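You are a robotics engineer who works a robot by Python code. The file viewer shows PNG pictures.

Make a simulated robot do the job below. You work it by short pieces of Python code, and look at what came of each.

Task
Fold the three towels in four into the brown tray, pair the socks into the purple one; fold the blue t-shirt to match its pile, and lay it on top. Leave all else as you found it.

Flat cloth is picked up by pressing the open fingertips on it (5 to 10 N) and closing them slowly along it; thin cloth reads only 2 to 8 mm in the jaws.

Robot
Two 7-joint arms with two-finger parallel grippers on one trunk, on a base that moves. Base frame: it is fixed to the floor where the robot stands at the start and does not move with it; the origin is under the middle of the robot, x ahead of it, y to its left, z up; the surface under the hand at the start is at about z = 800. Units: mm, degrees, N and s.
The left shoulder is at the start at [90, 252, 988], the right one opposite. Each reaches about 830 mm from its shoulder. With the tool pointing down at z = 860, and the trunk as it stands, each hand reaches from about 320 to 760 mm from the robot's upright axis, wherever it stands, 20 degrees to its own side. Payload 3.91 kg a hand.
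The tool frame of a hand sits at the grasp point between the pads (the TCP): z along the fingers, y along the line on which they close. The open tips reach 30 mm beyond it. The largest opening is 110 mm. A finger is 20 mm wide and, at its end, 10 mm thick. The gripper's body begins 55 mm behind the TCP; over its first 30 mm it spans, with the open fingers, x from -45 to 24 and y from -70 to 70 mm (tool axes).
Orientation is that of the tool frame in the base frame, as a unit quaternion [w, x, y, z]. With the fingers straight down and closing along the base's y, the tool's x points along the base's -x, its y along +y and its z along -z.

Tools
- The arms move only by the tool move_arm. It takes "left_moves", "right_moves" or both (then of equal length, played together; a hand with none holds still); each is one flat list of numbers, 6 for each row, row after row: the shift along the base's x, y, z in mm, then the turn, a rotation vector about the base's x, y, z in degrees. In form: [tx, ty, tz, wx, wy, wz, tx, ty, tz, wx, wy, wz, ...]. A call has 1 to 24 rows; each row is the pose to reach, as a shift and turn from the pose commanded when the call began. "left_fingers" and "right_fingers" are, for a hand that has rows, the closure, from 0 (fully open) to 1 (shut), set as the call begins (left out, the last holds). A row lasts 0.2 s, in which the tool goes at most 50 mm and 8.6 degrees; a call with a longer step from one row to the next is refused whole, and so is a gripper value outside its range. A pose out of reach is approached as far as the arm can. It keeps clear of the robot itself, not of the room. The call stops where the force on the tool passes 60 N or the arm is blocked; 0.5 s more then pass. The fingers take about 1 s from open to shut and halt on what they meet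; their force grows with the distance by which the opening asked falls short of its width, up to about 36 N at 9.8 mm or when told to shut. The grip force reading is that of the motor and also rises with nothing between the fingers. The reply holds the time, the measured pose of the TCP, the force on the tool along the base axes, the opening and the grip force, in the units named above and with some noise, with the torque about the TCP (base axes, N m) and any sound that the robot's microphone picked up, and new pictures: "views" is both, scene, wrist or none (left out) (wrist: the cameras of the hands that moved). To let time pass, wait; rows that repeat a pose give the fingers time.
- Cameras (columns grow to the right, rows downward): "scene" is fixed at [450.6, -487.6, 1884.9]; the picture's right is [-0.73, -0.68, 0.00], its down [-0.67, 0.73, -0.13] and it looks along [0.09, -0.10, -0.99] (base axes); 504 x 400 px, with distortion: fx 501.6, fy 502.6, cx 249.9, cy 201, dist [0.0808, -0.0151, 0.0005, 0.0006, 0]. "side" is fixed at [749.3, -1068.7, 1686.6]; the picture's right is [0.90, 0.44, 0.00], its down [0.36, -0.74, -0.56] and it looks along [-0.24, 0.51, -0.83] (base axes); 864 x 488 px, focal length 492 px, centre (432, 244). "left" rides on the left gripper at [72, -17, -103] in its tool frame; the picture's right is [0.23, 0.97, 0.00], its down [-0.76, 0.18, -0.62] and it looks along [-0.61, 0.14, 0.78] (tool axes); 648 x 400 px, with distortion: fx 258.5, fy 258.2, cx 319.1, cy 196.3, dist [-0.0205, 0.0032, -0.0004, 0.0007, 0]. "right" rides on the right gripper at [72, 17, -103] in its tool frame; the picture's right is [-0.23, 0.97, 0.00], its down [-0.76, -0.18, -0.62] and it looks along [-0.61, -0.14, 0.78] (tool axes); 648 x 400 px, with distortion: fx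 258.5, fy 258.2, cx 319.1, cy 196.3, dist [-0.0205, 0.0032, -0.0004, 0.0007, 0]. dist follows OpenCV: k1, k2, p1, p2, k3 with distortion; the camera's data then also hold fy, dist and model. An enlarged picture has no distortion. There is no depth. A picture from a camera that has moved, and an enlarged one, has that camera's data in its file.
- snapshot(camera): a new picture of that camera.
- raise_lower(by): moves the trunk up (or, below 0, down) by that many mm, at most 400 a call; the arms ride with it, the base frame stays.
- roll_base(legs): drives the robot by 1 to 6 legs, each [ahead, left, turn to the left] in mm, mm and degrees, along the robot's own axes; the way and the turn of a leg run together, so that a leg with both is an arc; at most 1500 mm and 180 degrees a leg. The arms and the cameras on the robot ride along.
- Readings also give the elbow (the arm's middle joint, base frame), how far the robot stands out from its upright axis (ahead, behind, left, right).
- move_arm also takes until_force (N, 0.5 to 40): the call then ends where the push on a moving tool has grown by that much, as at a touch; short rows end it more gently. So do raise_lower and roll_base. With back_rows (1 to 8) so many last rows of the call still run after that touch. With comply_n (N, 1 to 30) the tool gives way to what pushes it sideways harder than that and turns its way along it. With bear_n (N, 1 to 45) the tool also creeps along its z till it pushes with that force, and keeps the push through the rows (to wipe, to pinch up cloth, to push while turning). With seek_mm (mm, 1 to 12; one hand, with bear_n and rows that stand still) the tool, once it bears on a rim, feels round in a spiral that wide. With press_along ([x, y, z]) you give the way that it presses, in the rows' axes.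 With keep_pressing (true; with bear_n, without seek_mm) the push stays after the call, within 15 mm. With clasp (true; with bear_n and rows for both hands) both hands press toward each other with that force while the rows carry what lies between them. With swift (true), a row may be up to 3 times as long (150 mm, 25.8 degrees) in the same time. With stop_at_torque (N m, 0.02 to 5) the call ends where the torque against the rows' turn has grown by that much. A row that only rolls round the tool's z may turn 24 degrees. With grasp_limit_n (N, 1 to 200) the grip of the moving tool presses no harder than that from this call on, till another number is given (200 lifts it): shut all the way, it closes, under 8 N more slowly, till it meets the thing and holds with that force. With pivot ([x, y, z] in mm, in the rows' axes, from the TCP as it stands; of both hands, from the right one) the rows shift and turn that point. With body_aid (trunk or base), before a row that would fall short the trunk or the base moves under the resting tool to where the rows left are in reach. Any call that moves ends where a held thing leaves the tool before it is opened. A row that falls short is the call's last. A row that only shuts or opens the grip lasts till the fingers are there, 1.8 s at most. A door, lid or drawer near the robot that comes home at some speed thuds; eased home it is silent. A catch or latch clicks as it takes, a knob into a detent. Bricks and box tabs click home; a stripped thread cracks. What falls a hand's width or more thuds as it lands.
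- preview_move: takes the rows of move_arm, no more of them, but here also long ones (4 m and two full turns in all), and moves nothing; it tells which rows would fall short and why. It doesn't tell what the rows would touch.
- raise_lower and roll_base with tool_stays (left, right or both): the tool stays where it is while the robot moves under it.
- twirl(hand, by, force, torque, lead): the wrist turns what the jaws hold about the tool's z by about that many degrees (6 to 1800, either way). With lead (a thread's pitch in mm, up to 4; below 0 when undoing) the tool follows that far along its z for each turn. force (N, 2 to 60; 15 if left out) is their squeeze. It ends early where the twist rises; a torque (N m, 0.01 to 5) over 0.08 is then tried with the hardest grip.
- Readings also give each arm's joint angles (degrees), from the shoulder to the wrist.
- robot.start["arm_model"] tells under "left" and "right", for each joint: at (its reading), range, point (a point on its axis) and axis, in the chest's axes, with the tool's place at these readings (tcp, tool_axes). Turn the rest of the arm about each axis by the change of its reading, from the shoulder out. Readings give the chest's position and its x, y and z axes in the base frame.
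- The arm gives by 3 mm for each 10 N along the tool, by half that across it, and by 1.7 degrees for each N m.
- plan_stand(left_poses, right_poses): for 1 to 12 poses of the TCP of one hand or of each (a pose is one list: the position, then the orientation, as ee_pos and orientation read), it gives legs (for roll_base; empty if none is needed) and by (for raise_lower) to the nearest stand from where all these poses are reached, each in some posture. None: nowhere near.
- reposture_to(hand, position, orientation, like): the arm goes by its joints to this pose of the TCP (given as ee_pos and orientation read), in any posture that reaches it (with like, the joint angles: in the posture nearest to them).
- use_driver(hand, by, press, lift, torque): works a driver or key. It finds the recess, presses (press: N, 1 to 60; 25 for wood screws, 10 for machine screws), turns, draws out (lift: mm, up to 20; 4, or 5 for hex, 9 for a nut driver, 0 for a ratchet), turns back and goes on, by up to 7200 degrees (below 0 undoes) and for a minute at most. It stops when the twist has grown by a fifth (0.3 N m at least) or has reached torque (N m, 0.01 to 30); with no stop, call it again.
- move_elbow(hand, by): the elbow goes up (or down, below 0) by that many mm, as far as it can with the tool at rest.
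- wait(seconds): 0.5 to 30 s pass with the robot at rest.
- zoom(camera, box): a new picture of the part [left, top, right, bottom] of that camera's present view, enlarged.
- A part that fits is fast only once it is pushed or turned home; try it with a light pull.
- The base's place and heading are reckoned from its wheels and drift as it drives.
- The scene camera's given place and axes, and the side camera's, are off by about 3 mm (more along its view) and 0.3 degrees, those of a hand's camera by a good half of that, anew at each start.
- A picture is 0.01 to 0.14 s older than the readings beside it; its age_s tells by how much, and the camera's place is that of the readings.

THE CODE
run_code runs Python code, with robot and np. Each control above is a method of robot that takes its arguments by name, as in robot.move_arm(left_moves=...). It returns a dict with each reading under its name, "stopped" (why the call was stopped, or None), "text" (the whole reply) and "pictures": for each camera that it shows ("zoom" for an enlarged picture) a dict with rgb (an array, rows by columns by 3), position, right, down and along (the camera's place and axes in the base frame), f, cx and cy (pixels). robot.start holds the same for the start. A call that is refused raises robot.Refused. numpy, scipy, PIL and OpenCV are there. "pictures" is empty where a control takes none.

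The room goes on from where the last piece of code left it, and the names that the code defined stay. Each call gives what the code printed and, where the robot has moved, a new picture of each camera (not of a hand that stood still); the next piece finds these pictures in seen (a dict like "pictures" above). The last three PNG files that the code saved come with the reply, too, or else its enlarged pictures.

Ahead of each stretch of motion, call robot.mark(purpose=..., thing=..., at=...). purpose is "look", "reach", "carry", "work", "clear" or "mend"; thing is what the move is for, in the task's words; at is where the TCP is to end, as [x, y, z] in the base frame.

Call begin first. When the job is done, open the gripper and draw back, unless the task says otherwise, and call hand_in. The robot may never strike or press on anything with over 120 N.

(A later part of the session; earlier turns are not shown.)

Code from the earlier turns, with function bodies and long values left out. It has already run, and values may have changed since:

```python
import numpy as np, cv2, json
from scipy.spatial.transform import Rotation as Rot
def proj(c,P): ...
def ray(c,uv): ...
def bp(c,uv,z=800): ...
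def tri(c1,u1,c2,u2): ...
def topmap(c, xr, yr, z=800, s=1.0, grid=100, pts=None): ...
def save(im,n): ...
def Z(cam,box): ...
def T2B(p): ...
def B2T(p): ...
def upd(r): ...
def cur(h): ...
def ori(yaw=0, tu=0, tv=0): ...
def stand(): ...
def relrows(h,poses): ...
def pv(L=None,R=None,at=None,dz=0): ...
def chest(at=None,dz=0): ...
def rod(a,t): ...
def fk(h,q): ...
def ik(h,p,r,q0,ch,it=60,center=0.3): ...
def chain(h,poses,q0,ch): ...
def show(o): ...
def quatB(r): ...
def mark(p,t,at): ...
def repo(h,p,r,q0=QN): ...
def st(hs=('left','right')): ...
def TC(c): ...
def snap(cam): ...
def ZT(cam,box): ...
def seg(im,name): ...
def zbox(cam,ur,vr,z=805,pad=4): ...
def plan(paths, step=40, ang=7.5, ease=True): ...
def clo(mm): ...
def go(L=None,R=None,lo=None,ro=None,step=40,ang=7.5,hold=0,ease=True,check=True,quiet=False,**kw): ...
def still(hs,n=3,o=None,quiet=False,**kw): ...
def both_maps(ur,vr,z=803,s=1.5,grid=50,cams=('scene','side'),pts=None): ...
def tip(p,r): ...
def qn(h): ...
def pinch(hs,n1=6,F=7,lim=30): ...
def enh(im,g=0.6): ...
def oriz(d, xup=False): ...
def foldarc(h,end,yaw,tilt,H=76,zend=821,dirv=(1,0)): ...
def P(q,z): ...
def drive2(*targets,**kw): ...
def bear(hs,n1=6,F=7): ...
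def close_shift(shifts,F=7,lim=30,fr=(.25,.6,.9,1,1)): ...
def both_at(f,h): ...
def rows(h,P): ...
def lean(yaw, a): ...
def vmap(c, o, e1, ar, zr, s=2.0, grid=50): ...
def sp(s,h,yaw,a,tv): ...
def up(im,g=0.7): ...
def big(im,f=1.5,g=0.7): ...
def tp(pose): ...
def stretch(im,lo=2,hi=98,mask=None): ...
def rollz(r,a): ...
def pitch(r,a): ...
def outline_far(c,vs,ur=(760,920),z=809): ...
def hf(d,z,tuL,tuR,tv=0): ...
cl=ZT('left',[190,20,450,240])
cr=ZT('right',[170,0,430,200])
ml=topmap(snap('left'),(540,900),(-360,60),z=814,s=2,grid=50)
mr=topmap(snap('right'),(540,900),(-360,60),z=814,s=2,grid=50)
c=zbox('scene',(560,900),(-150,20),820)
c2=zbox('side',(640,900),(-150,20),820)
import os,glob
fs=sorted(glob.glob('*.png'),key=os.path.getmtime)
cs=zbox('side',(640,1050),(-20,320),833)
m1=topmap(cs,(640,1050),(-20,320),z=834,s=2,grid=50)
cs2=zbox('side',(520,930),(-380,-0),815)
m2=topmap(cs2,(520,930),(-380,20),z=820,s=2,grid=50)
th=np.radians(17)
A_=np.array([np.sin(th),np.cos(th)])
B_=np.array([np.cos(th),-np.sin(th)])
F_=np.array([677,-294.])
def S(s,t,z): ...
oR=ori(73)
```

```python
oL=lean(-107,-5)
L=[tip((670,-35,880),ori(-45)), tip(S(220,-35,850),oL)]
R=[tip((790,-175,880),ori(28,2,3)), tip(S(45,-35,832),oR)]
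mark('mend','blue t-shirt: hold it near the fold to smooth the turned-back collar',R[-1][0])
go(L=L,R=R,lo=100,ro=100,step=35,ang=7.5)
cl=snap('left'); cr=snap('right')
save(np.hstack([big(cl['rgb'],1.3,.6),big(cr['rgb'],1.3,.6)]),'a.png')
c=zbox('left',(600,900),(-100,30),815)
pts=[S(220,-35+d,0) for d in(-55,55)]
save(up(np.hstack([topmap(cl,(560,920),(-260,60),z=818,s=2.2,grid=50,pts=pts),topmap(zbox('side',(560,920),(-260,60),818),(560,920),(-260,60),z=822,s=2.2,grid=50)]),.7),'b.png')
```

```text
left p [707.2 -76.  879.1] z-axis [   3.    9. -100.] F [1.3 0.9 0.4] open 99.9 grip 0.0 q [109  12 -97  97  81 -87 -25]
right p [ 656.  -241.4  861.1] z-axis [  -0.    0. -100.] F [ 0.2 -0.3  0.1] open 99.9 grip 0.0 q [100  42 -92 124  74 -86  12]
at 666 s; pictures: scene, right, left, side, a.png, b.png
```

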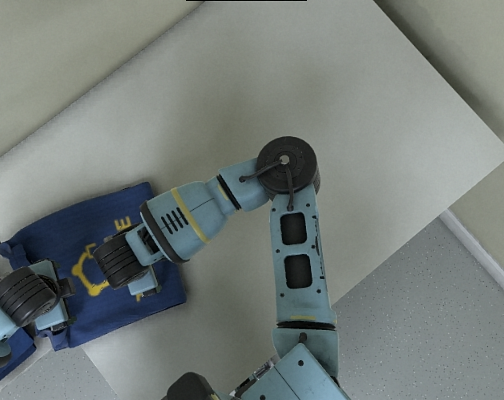

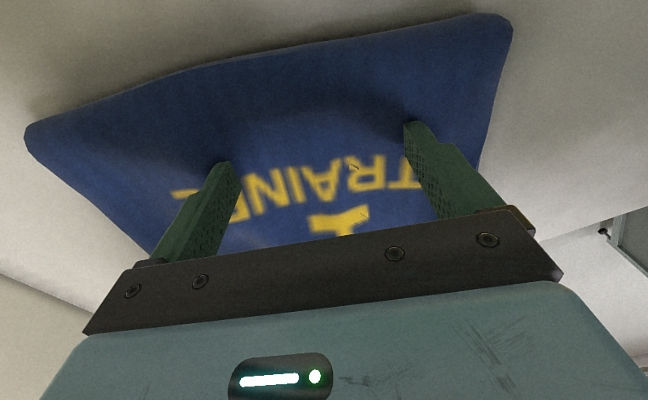

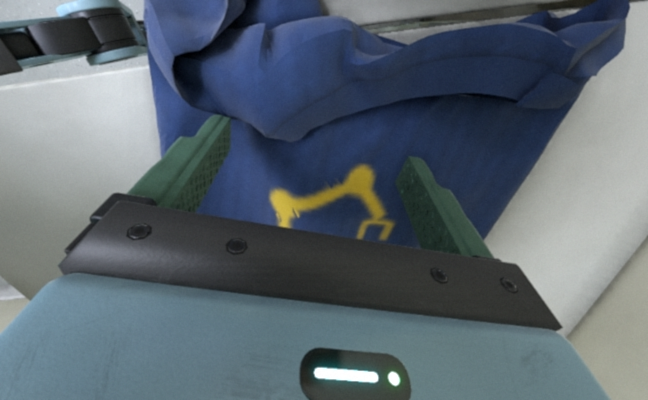

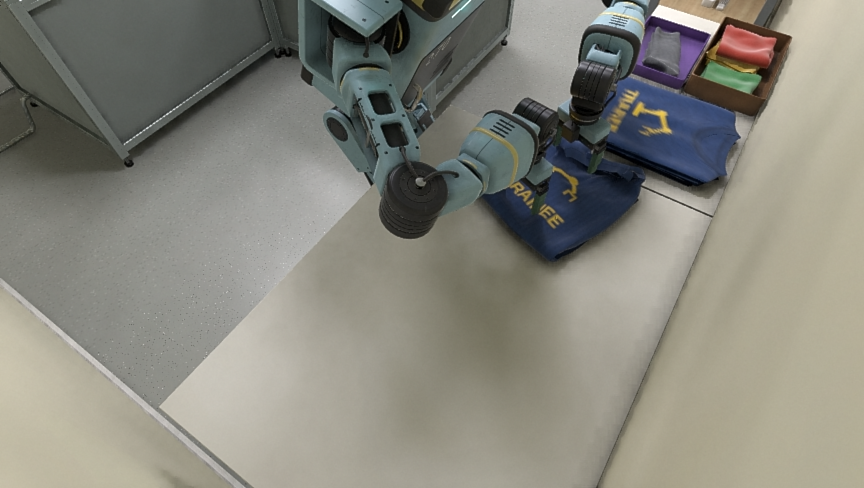

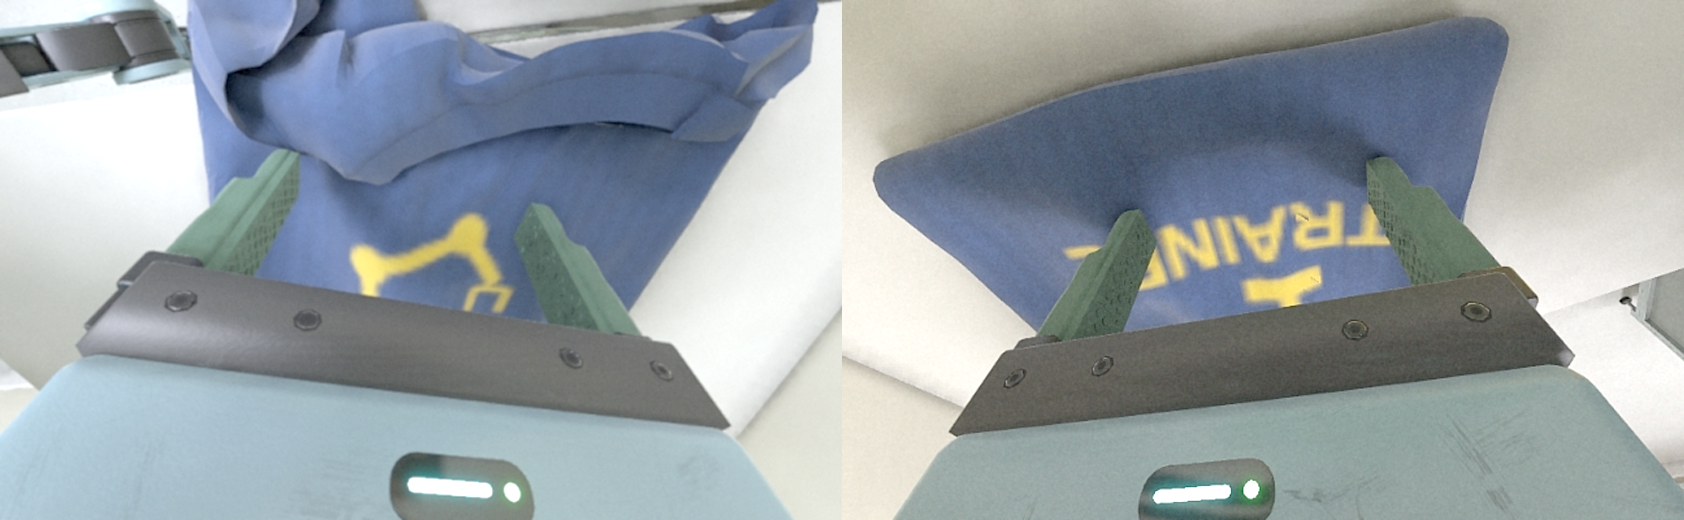

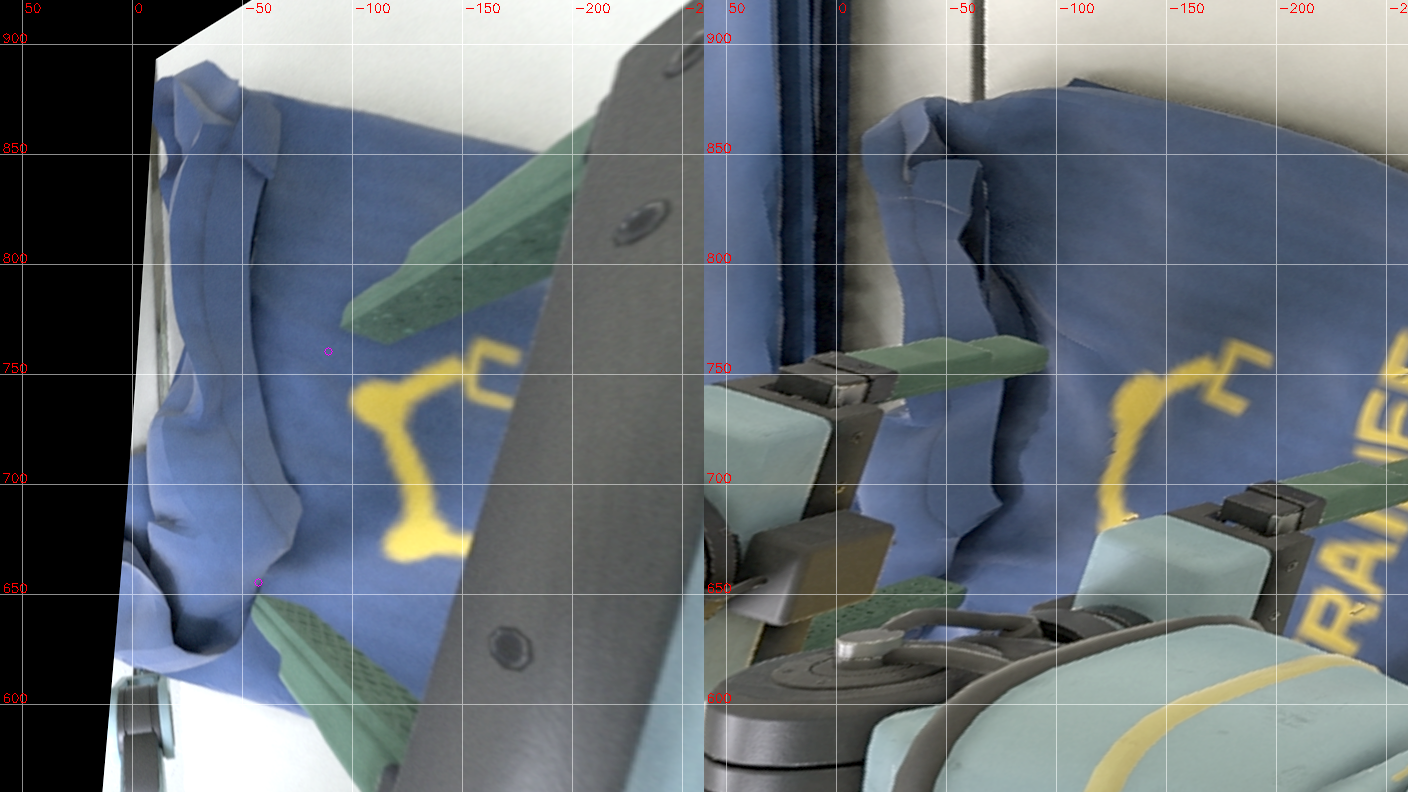

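```python
L=[tip(S(206,-33,842),oL), tip(S(203,-33,819),oL)]
R=[tip(S(45,-35,822),oR), tip(S(45,-35,812),oR)]
mark('mend','blue t-shirt: hold it near the fold to smooth the turned-back collar',R[-1][0])
go(L=L,R=R,step=14)
bear(['right'],n1=4,F=7)
st(['left'])
cl=snap('left'); cr=snap('right')
save(np.hstack([big(cl['rgb'],1.3,.6),big(cr['rgb'],1.3,.6)]),'a.png')
```

```text
left p [703.8 -92.8 849.3] z-axis [   3.    8. -100.] F [1.4 0.3 0.4] open 99.9 grip 0.0 q [ 106    9 -100   94   78  -84  -23]
right p [ 657.5 -240.3  842.2] z-axis [  -0.    0. -100.] F [ 0.2 -0.4  0.4] open 99.9 grip 0.1 q [ 99  42 -95 122  72 -83  12]
right p [ 657.1 -240.6  835.1] z-axis [  -1.    0. -100.] F [ 0.2 -0.5  6.2] open 99.9 grip 0.0 q [ 98  42 -95 121  71 -83  12]
left p [703.6 -92.7 849.1] z-axis [   3.    8. -100.] F [1.5 0.4 0.3] open 99.9 grip 0.1 q [ 106    9 -100   94   78  -84  -23]
at 669 s; pictures: scene, right, left, side, a.png
```

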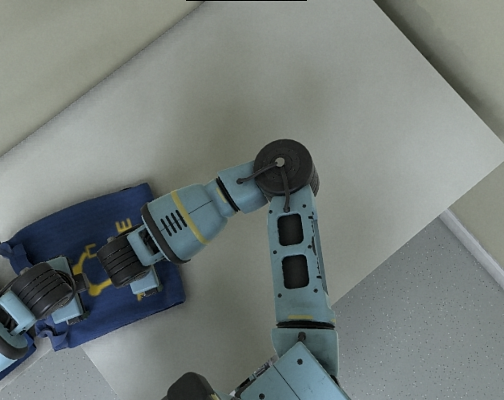

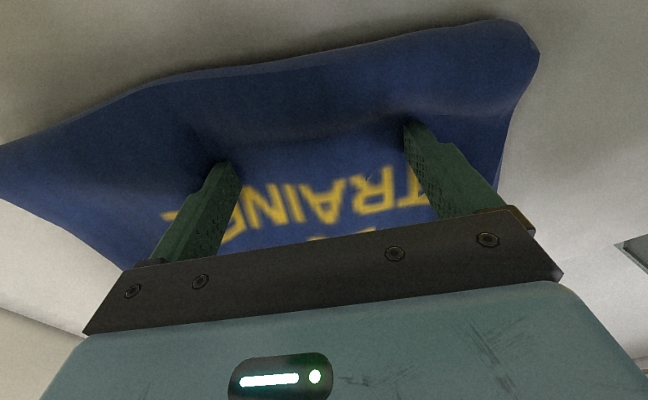

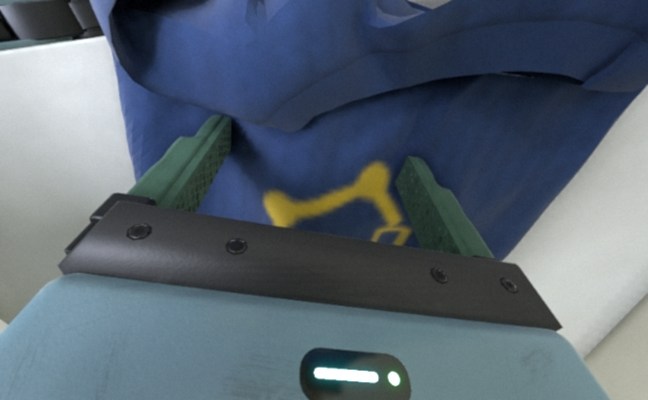

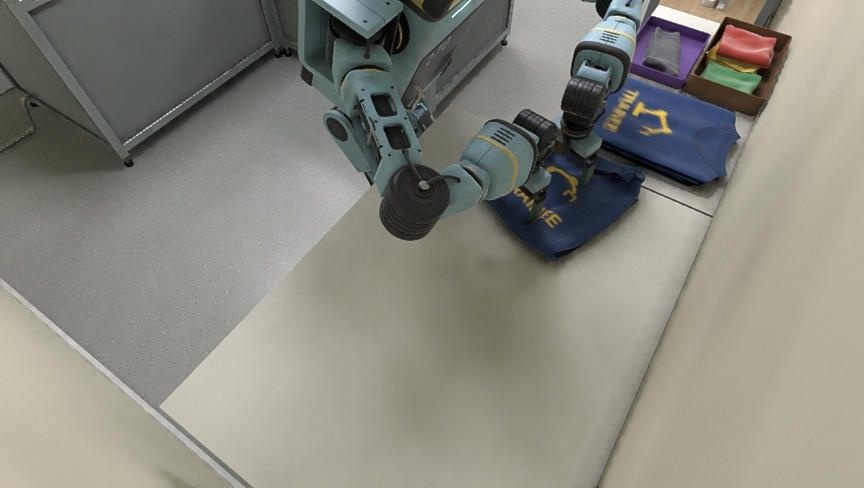

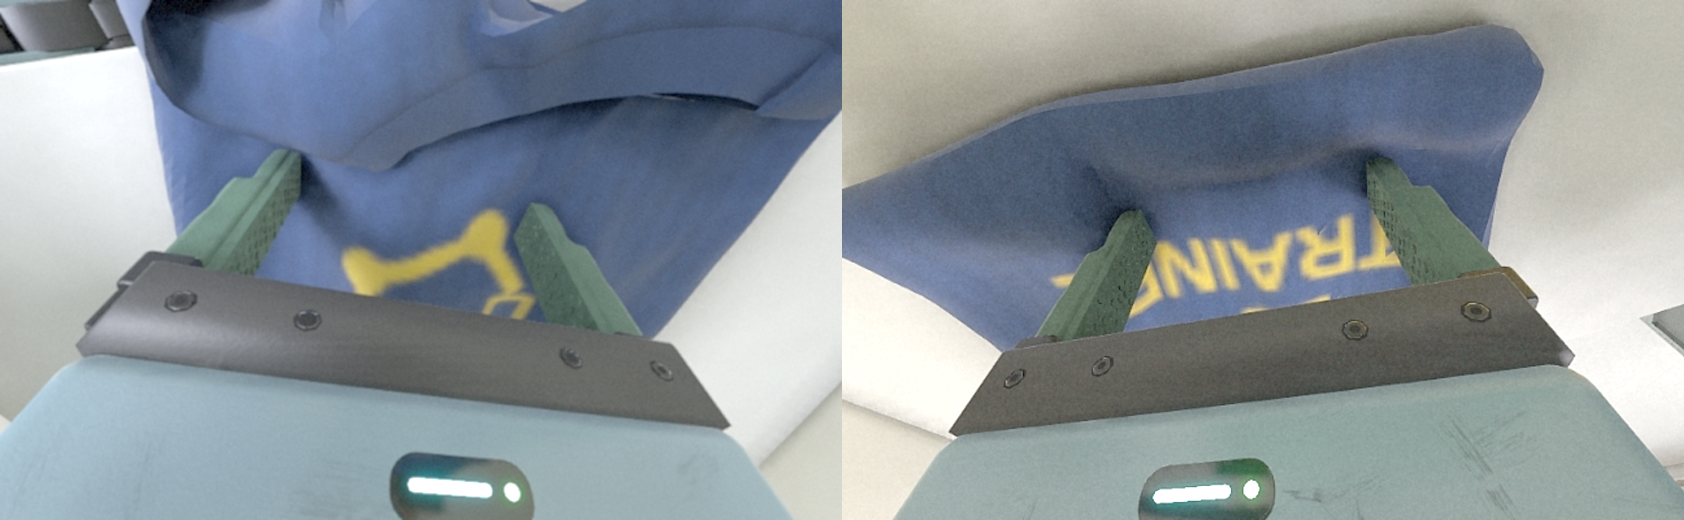

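```python
def rows_d(d,fr): 
    dB=T2B(d); return [float(x) for f in fr for x in (*(f*dB),0,0,0)]
mark('mend','blue t-shirt: draw it back under the left fingers to turn the collar out',S(-50,-35,835))
fr=np.array([.06,.17,.3,.43,.56,.69,.82,.94,1.])
r=upd(robot.move_arm(right_moves=rows_d([*(-95*A_),-0.3],fr),left_moves=rows_d([0,0,-4],np.minimum(fr*3,1))))
print(r['stopped']); st()
cl=snap('left'); cr=snap('right')
save(np.hstack([big(cl['rgb'],1.3,.6),big(cr['rgb'],1.3,.6)]),'a.png')
save(up(np.hstack([topmap(cl,(540,900),(-260,60),z=818,s=2.2,grid=50),topmap(zbox('side',(540,900),(-260,60),818),(540,900),(-260,60),z=822,s=2.2,grid=50)]),.7),'b.png')
```

```text
None
left p [703.6 -92.7 845.3] z-axis [   3.    8. -100.] F [1.8 0.2 0.7] open 99.9 grip 0.0 q [ 106    9 -100   94   78  -84  -23]
right p [ 630.  -329.6  834.7] z-axis [  -1.    1. -100.] F [1.3 2.6 8. ] open 99.9 grip 0.1 q [ 96  59 -95 130  69 -80   4]
at 672 s; pictures: scene, right, left, side, a.png, b.png
```

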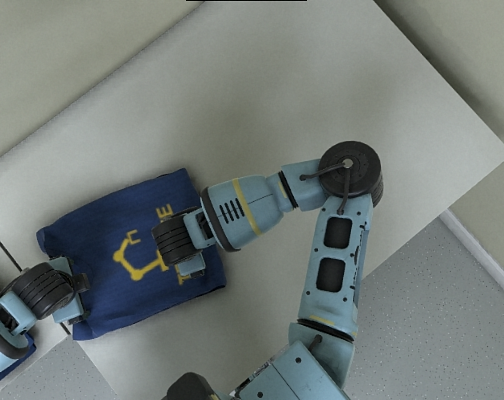

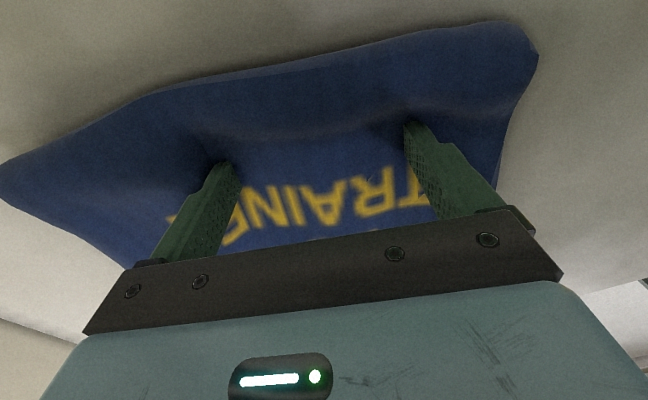

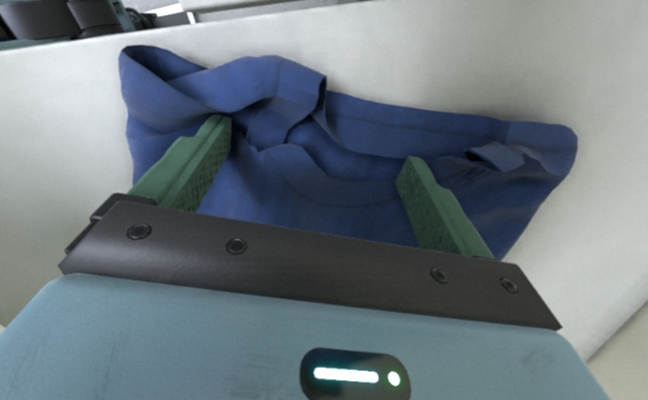

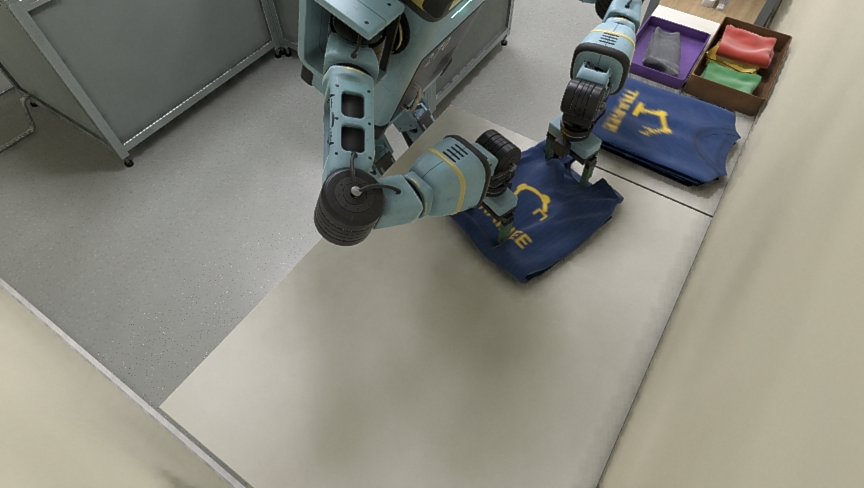

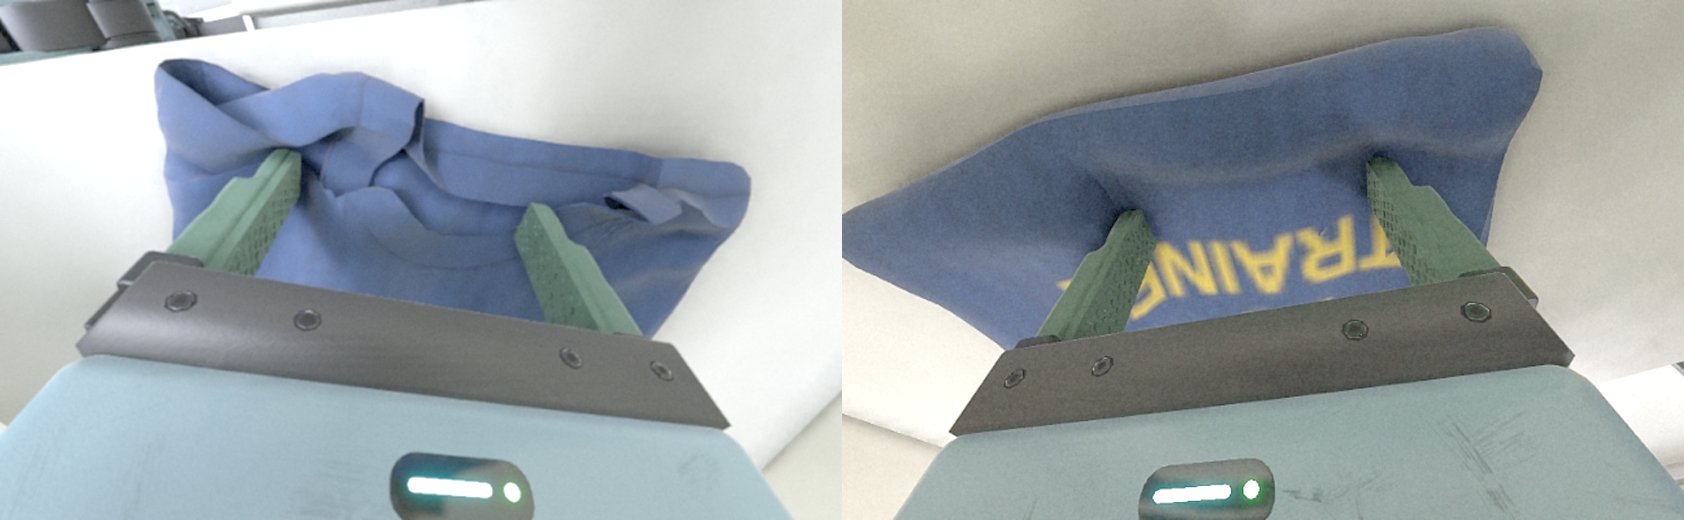

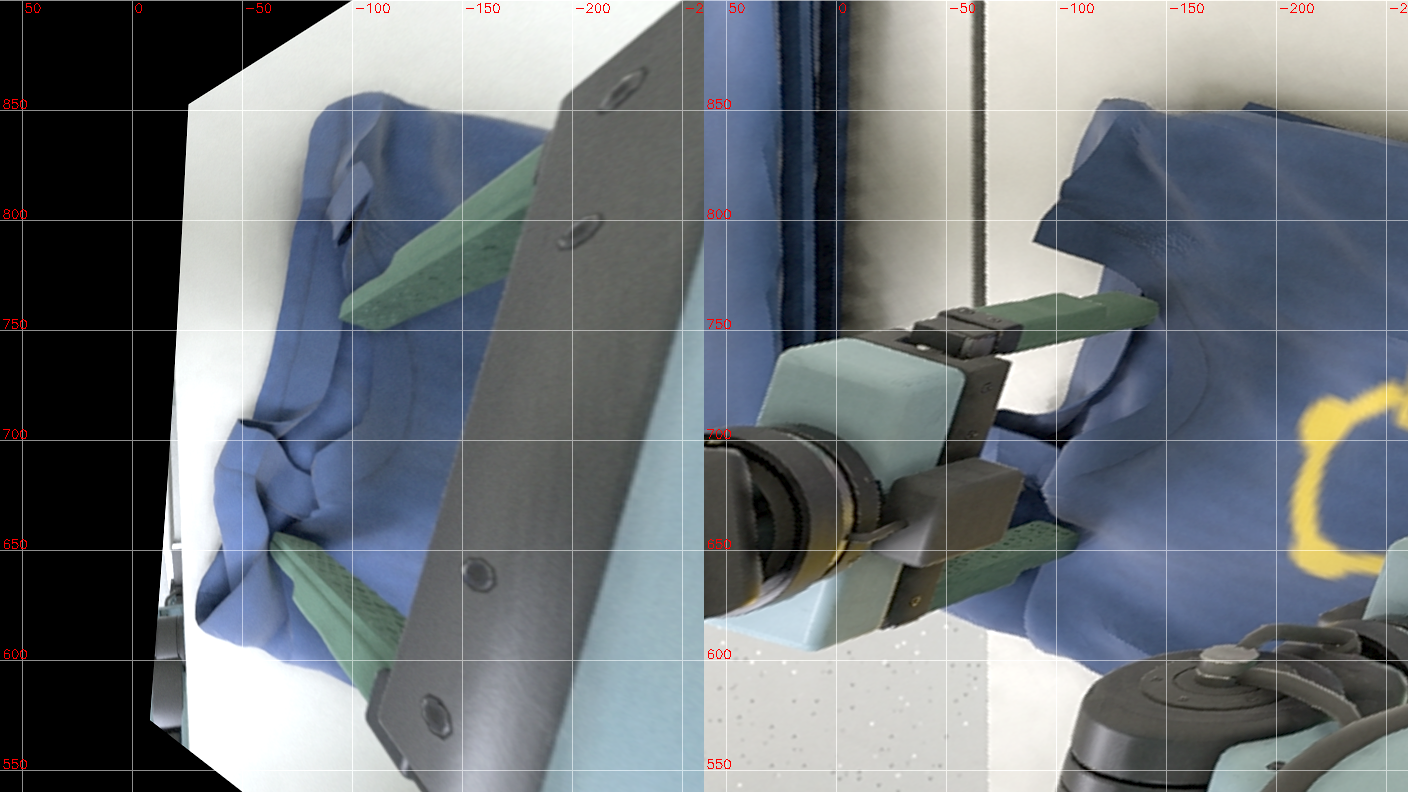

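```python
mark('mend','blue t-shirt: draw it back under the left fingers to turn the collar out',S(-100,-35,835))
fr=np.array([.08,.22,.38,.54,.7,.86,1.])
r=upd(robot.move_arm(right_moves=rows_d([*(-55*A_),0],fr),left_moves=[float(x) for f,g in zip(fr,np.minimum(fr*2.5,1)) for x in (*T2B([*(30*f*A_),-5*g]),0,0,0)]))
print(r['stopped']); st()
cl=snap('left'); cr=snap('right')
save(np.hstack([big(cl['rgb'],1.3,.6),big(cr['rgb'],1.3,.6)]),'a.png')
save(up(np.hstack([topmap(cl,(540,900),(-300,20),z=812,s=2.2,grid=50),topmap(zbox('side',(540,900),(-300,20),818),(540,900),(-300,20),z=816,s=2.2,grid=50)]),.7),'b.png')
```

```text
None
left p [712.8 -63.7 840.4] z-axis [   3.    8. -100.] F [1.5 0.3 0.2] open 99.9 grip 0.1 q [ 106   13 -100   95   77  -83  -26]
right p [ 614.  -382.1  835. ] z-axis [  -1.    1. -100.] F [0.8 2.2 7.9] open 99.9 grip 0.1 q [ 95  70 -95 133  69 -77  -4]
at 673 s; pictures: scene, right, left, side, a.png, b.png
```

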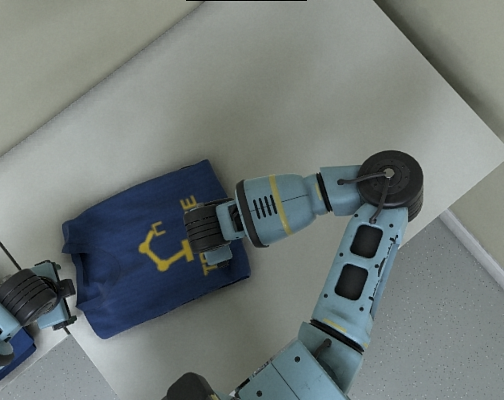

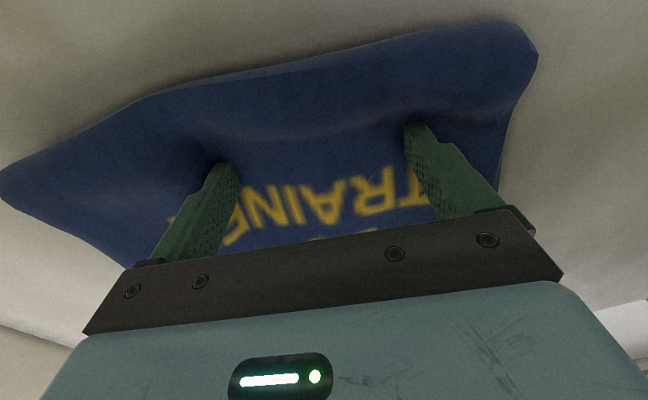

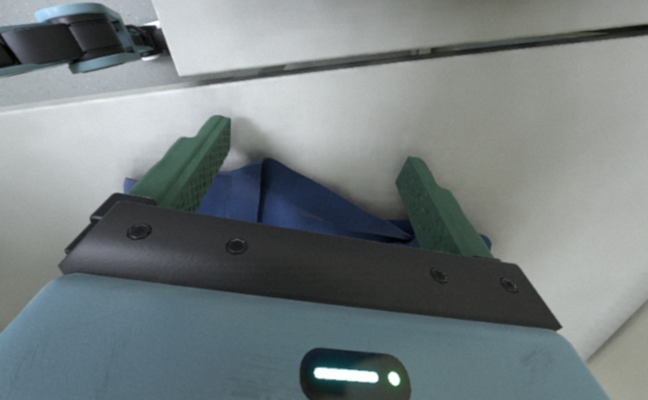

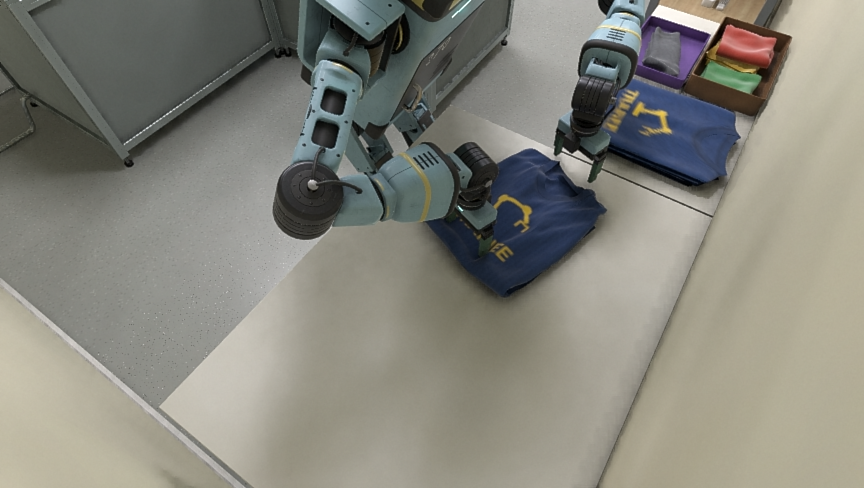

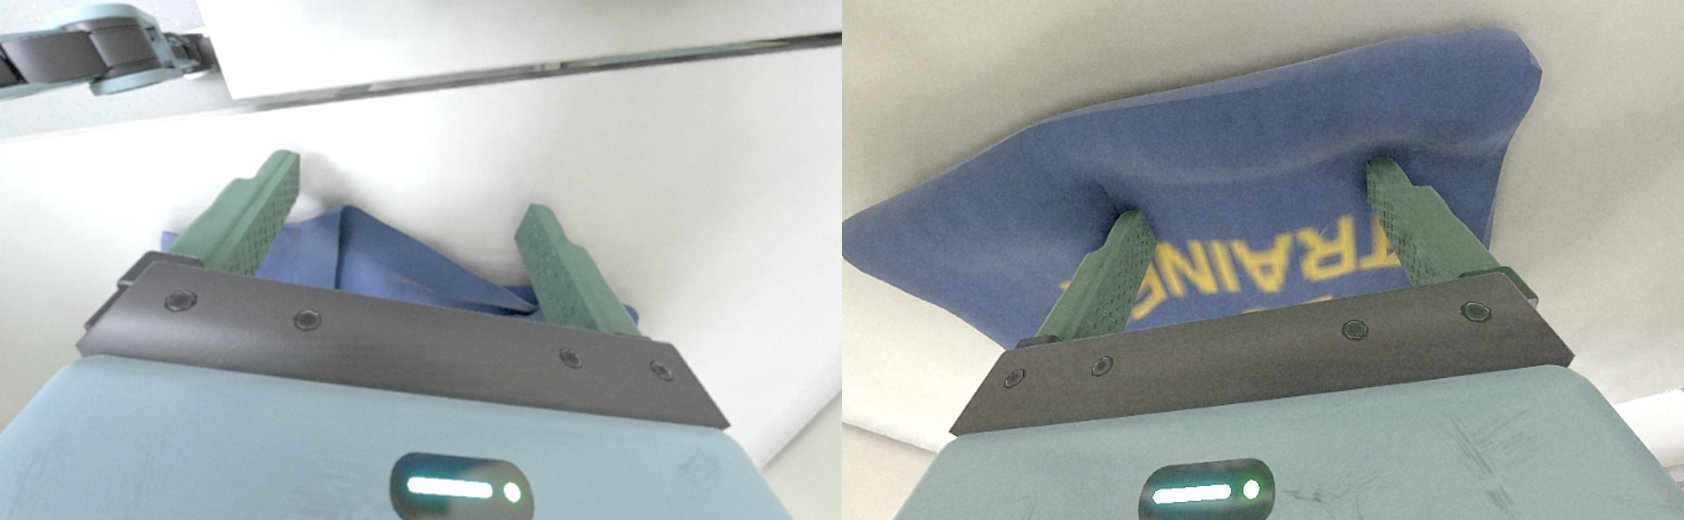

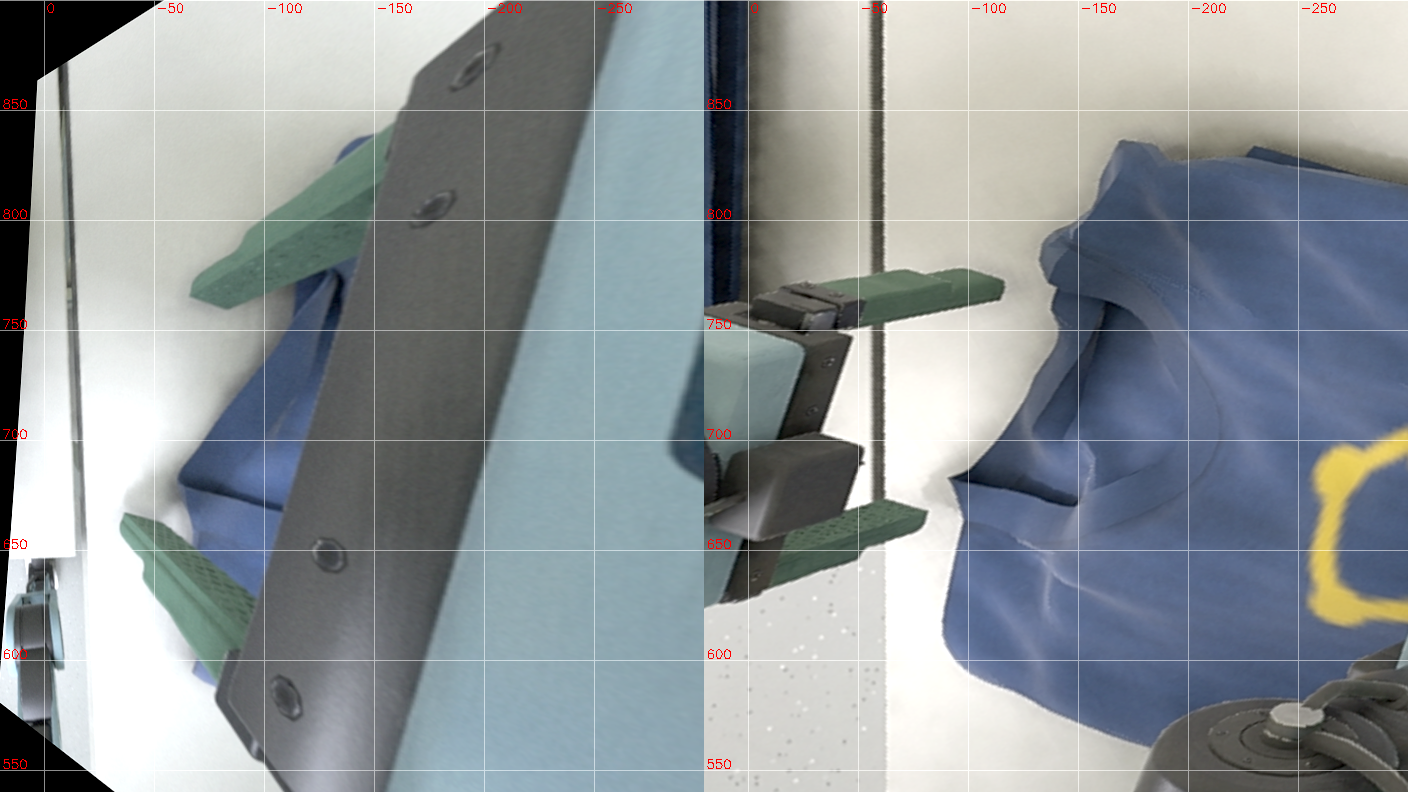

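```python
save(up(both_maps((470,890),(-500,-40),z=818,s=1.8),.7),'a.png')
c=zbox('side',(570,850),(-240,-70),815); save(up(c['rgb'],.6),'b.png')
c=zbox('scene',(570,850),(-240,-70),815); save(up(cv2.resize(c['rgb'],None,fx=1.7,fy=1.7,interpolation=cv2.INTER_CUBIC),.6),'c.png')
```

```text
at 673 s; pictures: a.png, b.png, c.png
```

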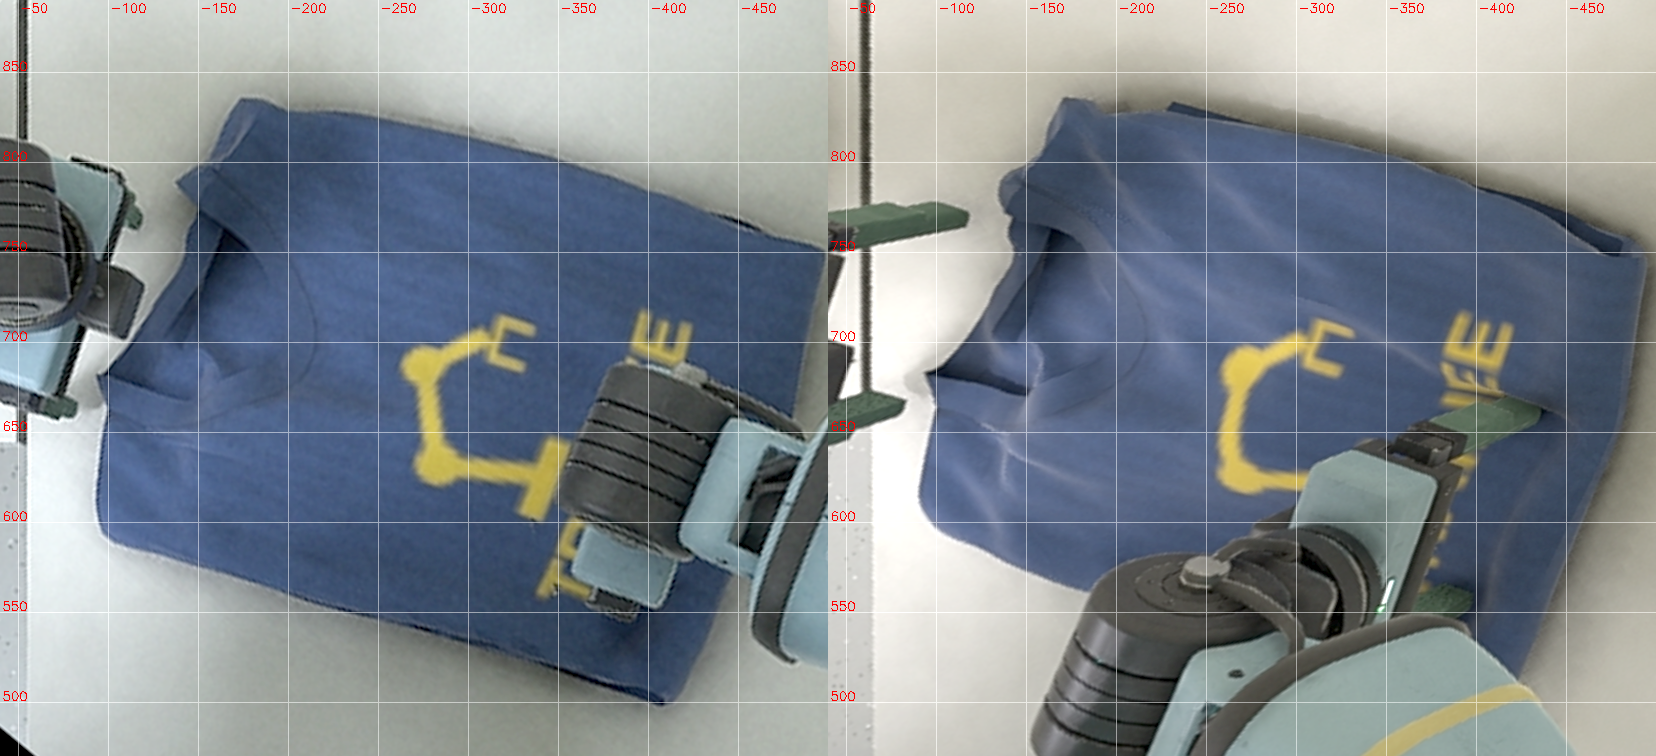

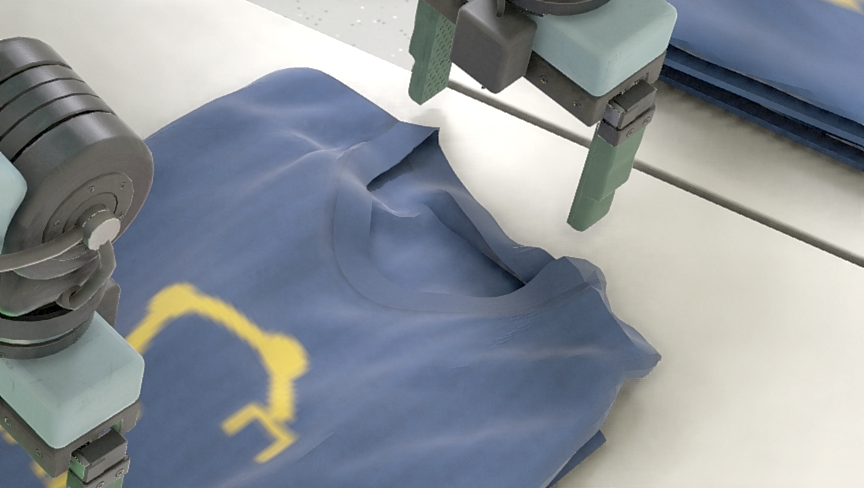

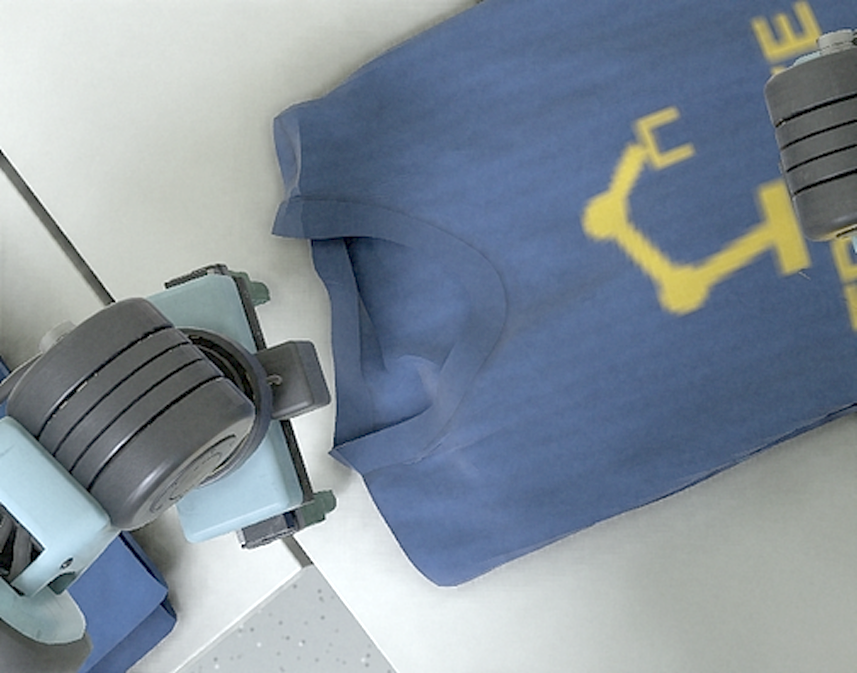

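```python
print(stand())
def toStand(P,at):
    s=stand(); d=Rot.from_rotvec([0,0,np.radians(s[2]-at[2])])
    return [(d.apply(np.asarray(p,float)-[at[0],at[1],0])+[s[0],s[1],0],d*r) for p,r in P]
AT=(320,210,0)
pL=np.array([600,-130.]); pR=np.array([791,-198.])
def pair(c,ang,z,fl,ln=0,half=101):
    # c centre, ang: direction of the collar, measured from +v toward +u ; ln: lean toward the collar
    t=np.radians(ang); a=np.array([np.sin(t),np.cos(t)]); b=np.array([np.cos(t),-np.sin(t)])
    out=[]
    for sg,y in((-1,-ang),(1,-ang+fl)):
        q=np.array(c)+sg*half*b; out.append(tip((q[0],q[1],z),ori(y,ln*a[0],ln*a[1])))
    return out
c0=(pL+pR)/2
for fl in (0,180):
    seq=[pair(c0,19,850,fl),pair(c0,19,805,fl),pair(c0-35*A_,19,805,fl),pair(c0-60*A_,19,960,fl),pair(c0-50*A_,25,1070,fl),pair((645,-150),55,1120,fl,5),pair((625,-135),87,1120,fl,10)]
    L=[tip((680,-80,860),ori(-62))]+[s[0] for s in seq]; R=[tip((690,-330,880),ori(28 if fl==0 else 118))]+[s[1] for s in seq]
    seq2=[pair((682,175),90,1110,fl,10),pair((690,175),90,1065,fl,12),pair((790,175),90,985,fl,25),pair((885,175),90,890,fl,32),pair((902,175),90,845,fl,15),pair((937,175),90,835,fl,0),pair((965,175),90,870,fl,10)]
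    L+=toStand([s[0] for s in seq2],AT); R+=toStand([s[1] for s in seq2],AT)
    print(fl,pv(L,R))
```

```text
[ 260.2 -109.1    3.2]
0 right hand would fall short: row 11, 12, 13 (row 11: joint 1, 7 at its end (1 is at the shoulder); short by 93.0 mm and 14.0 degrees; another posture of the arm reaches the last pose; with body_aid the robot looks for a place from which the rows are in reach)
180 every row is in reach
at 673 s; pictures: scene, side
```

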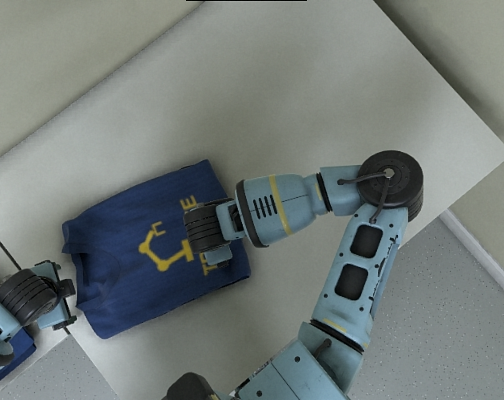

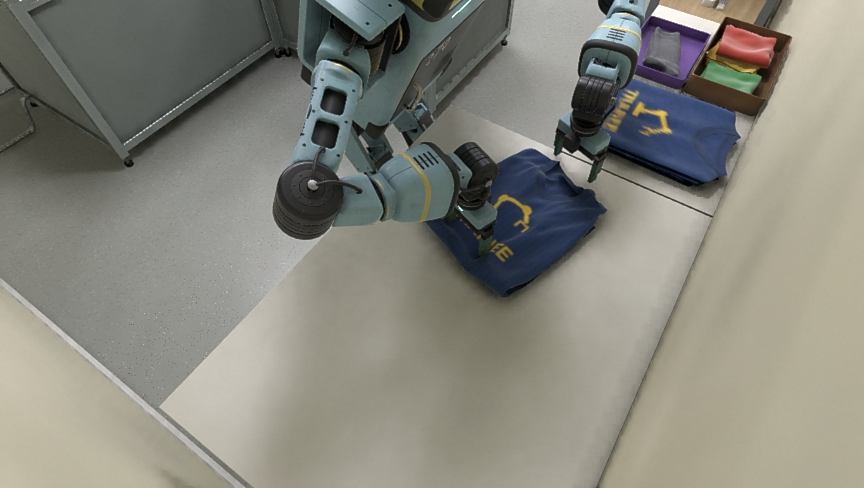

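```python
hv=pair(c0,18,846,180,-2)
p,o=cur('right'); pl,ol=cur('left')
L=[(pl+[0,0,22],ol), tip((665,-92,862),ori(-64)), hv[0]]
R=[(p+[0,0,40],o), tip((695,-315,880),ori(116)), hv[1]]
mark('reach','blue t-shirt: both shoulders together with the hem beneath',hv[0][0])
go(L=L,R=R,lo=76,ro=76,step=35,ang=7.8)
cl=snap('left'); cr=snap('right')
save(np.hstack([big(cl['rgb'],1.3,.6),big(cr['rgb'],1.3,.6)]),'a.png')
def fpts(h,o):
    p,r=cur(h); M=r.as_matrix(); return [p+30*M[:,2]+sg*(o/2+5)*M[:,1] for sg in(-1,1)]
save(up(np.hstack([topmap(cl,(520,700),(-230,-30),z=808,s=4,grid=20,pts=fpts('left',76)),topmap(cr,(710,890),(-290,-90),z=808,s=4,grid=20,pts=fpts('right',76))]),.7),'b.png')
```

```text
left p [ 599.  -132.2  875.7] z-axis [  -1.   -4. -100.] F [1.9 0.5 0.4] open 76.0 grip 0.1 q [101   8 -93 112  75 -89  83]
right p [ 790.9 -195.9  873.1] z-axis [  -1.   -3. -100.] F [ 0.2 -0.2  0.5] open 76.0 grip 0.0 q [107  26 -94  90  83 -84 -95]
at 677 s; pictures: scene, right, left, side, a.png, b.png
```

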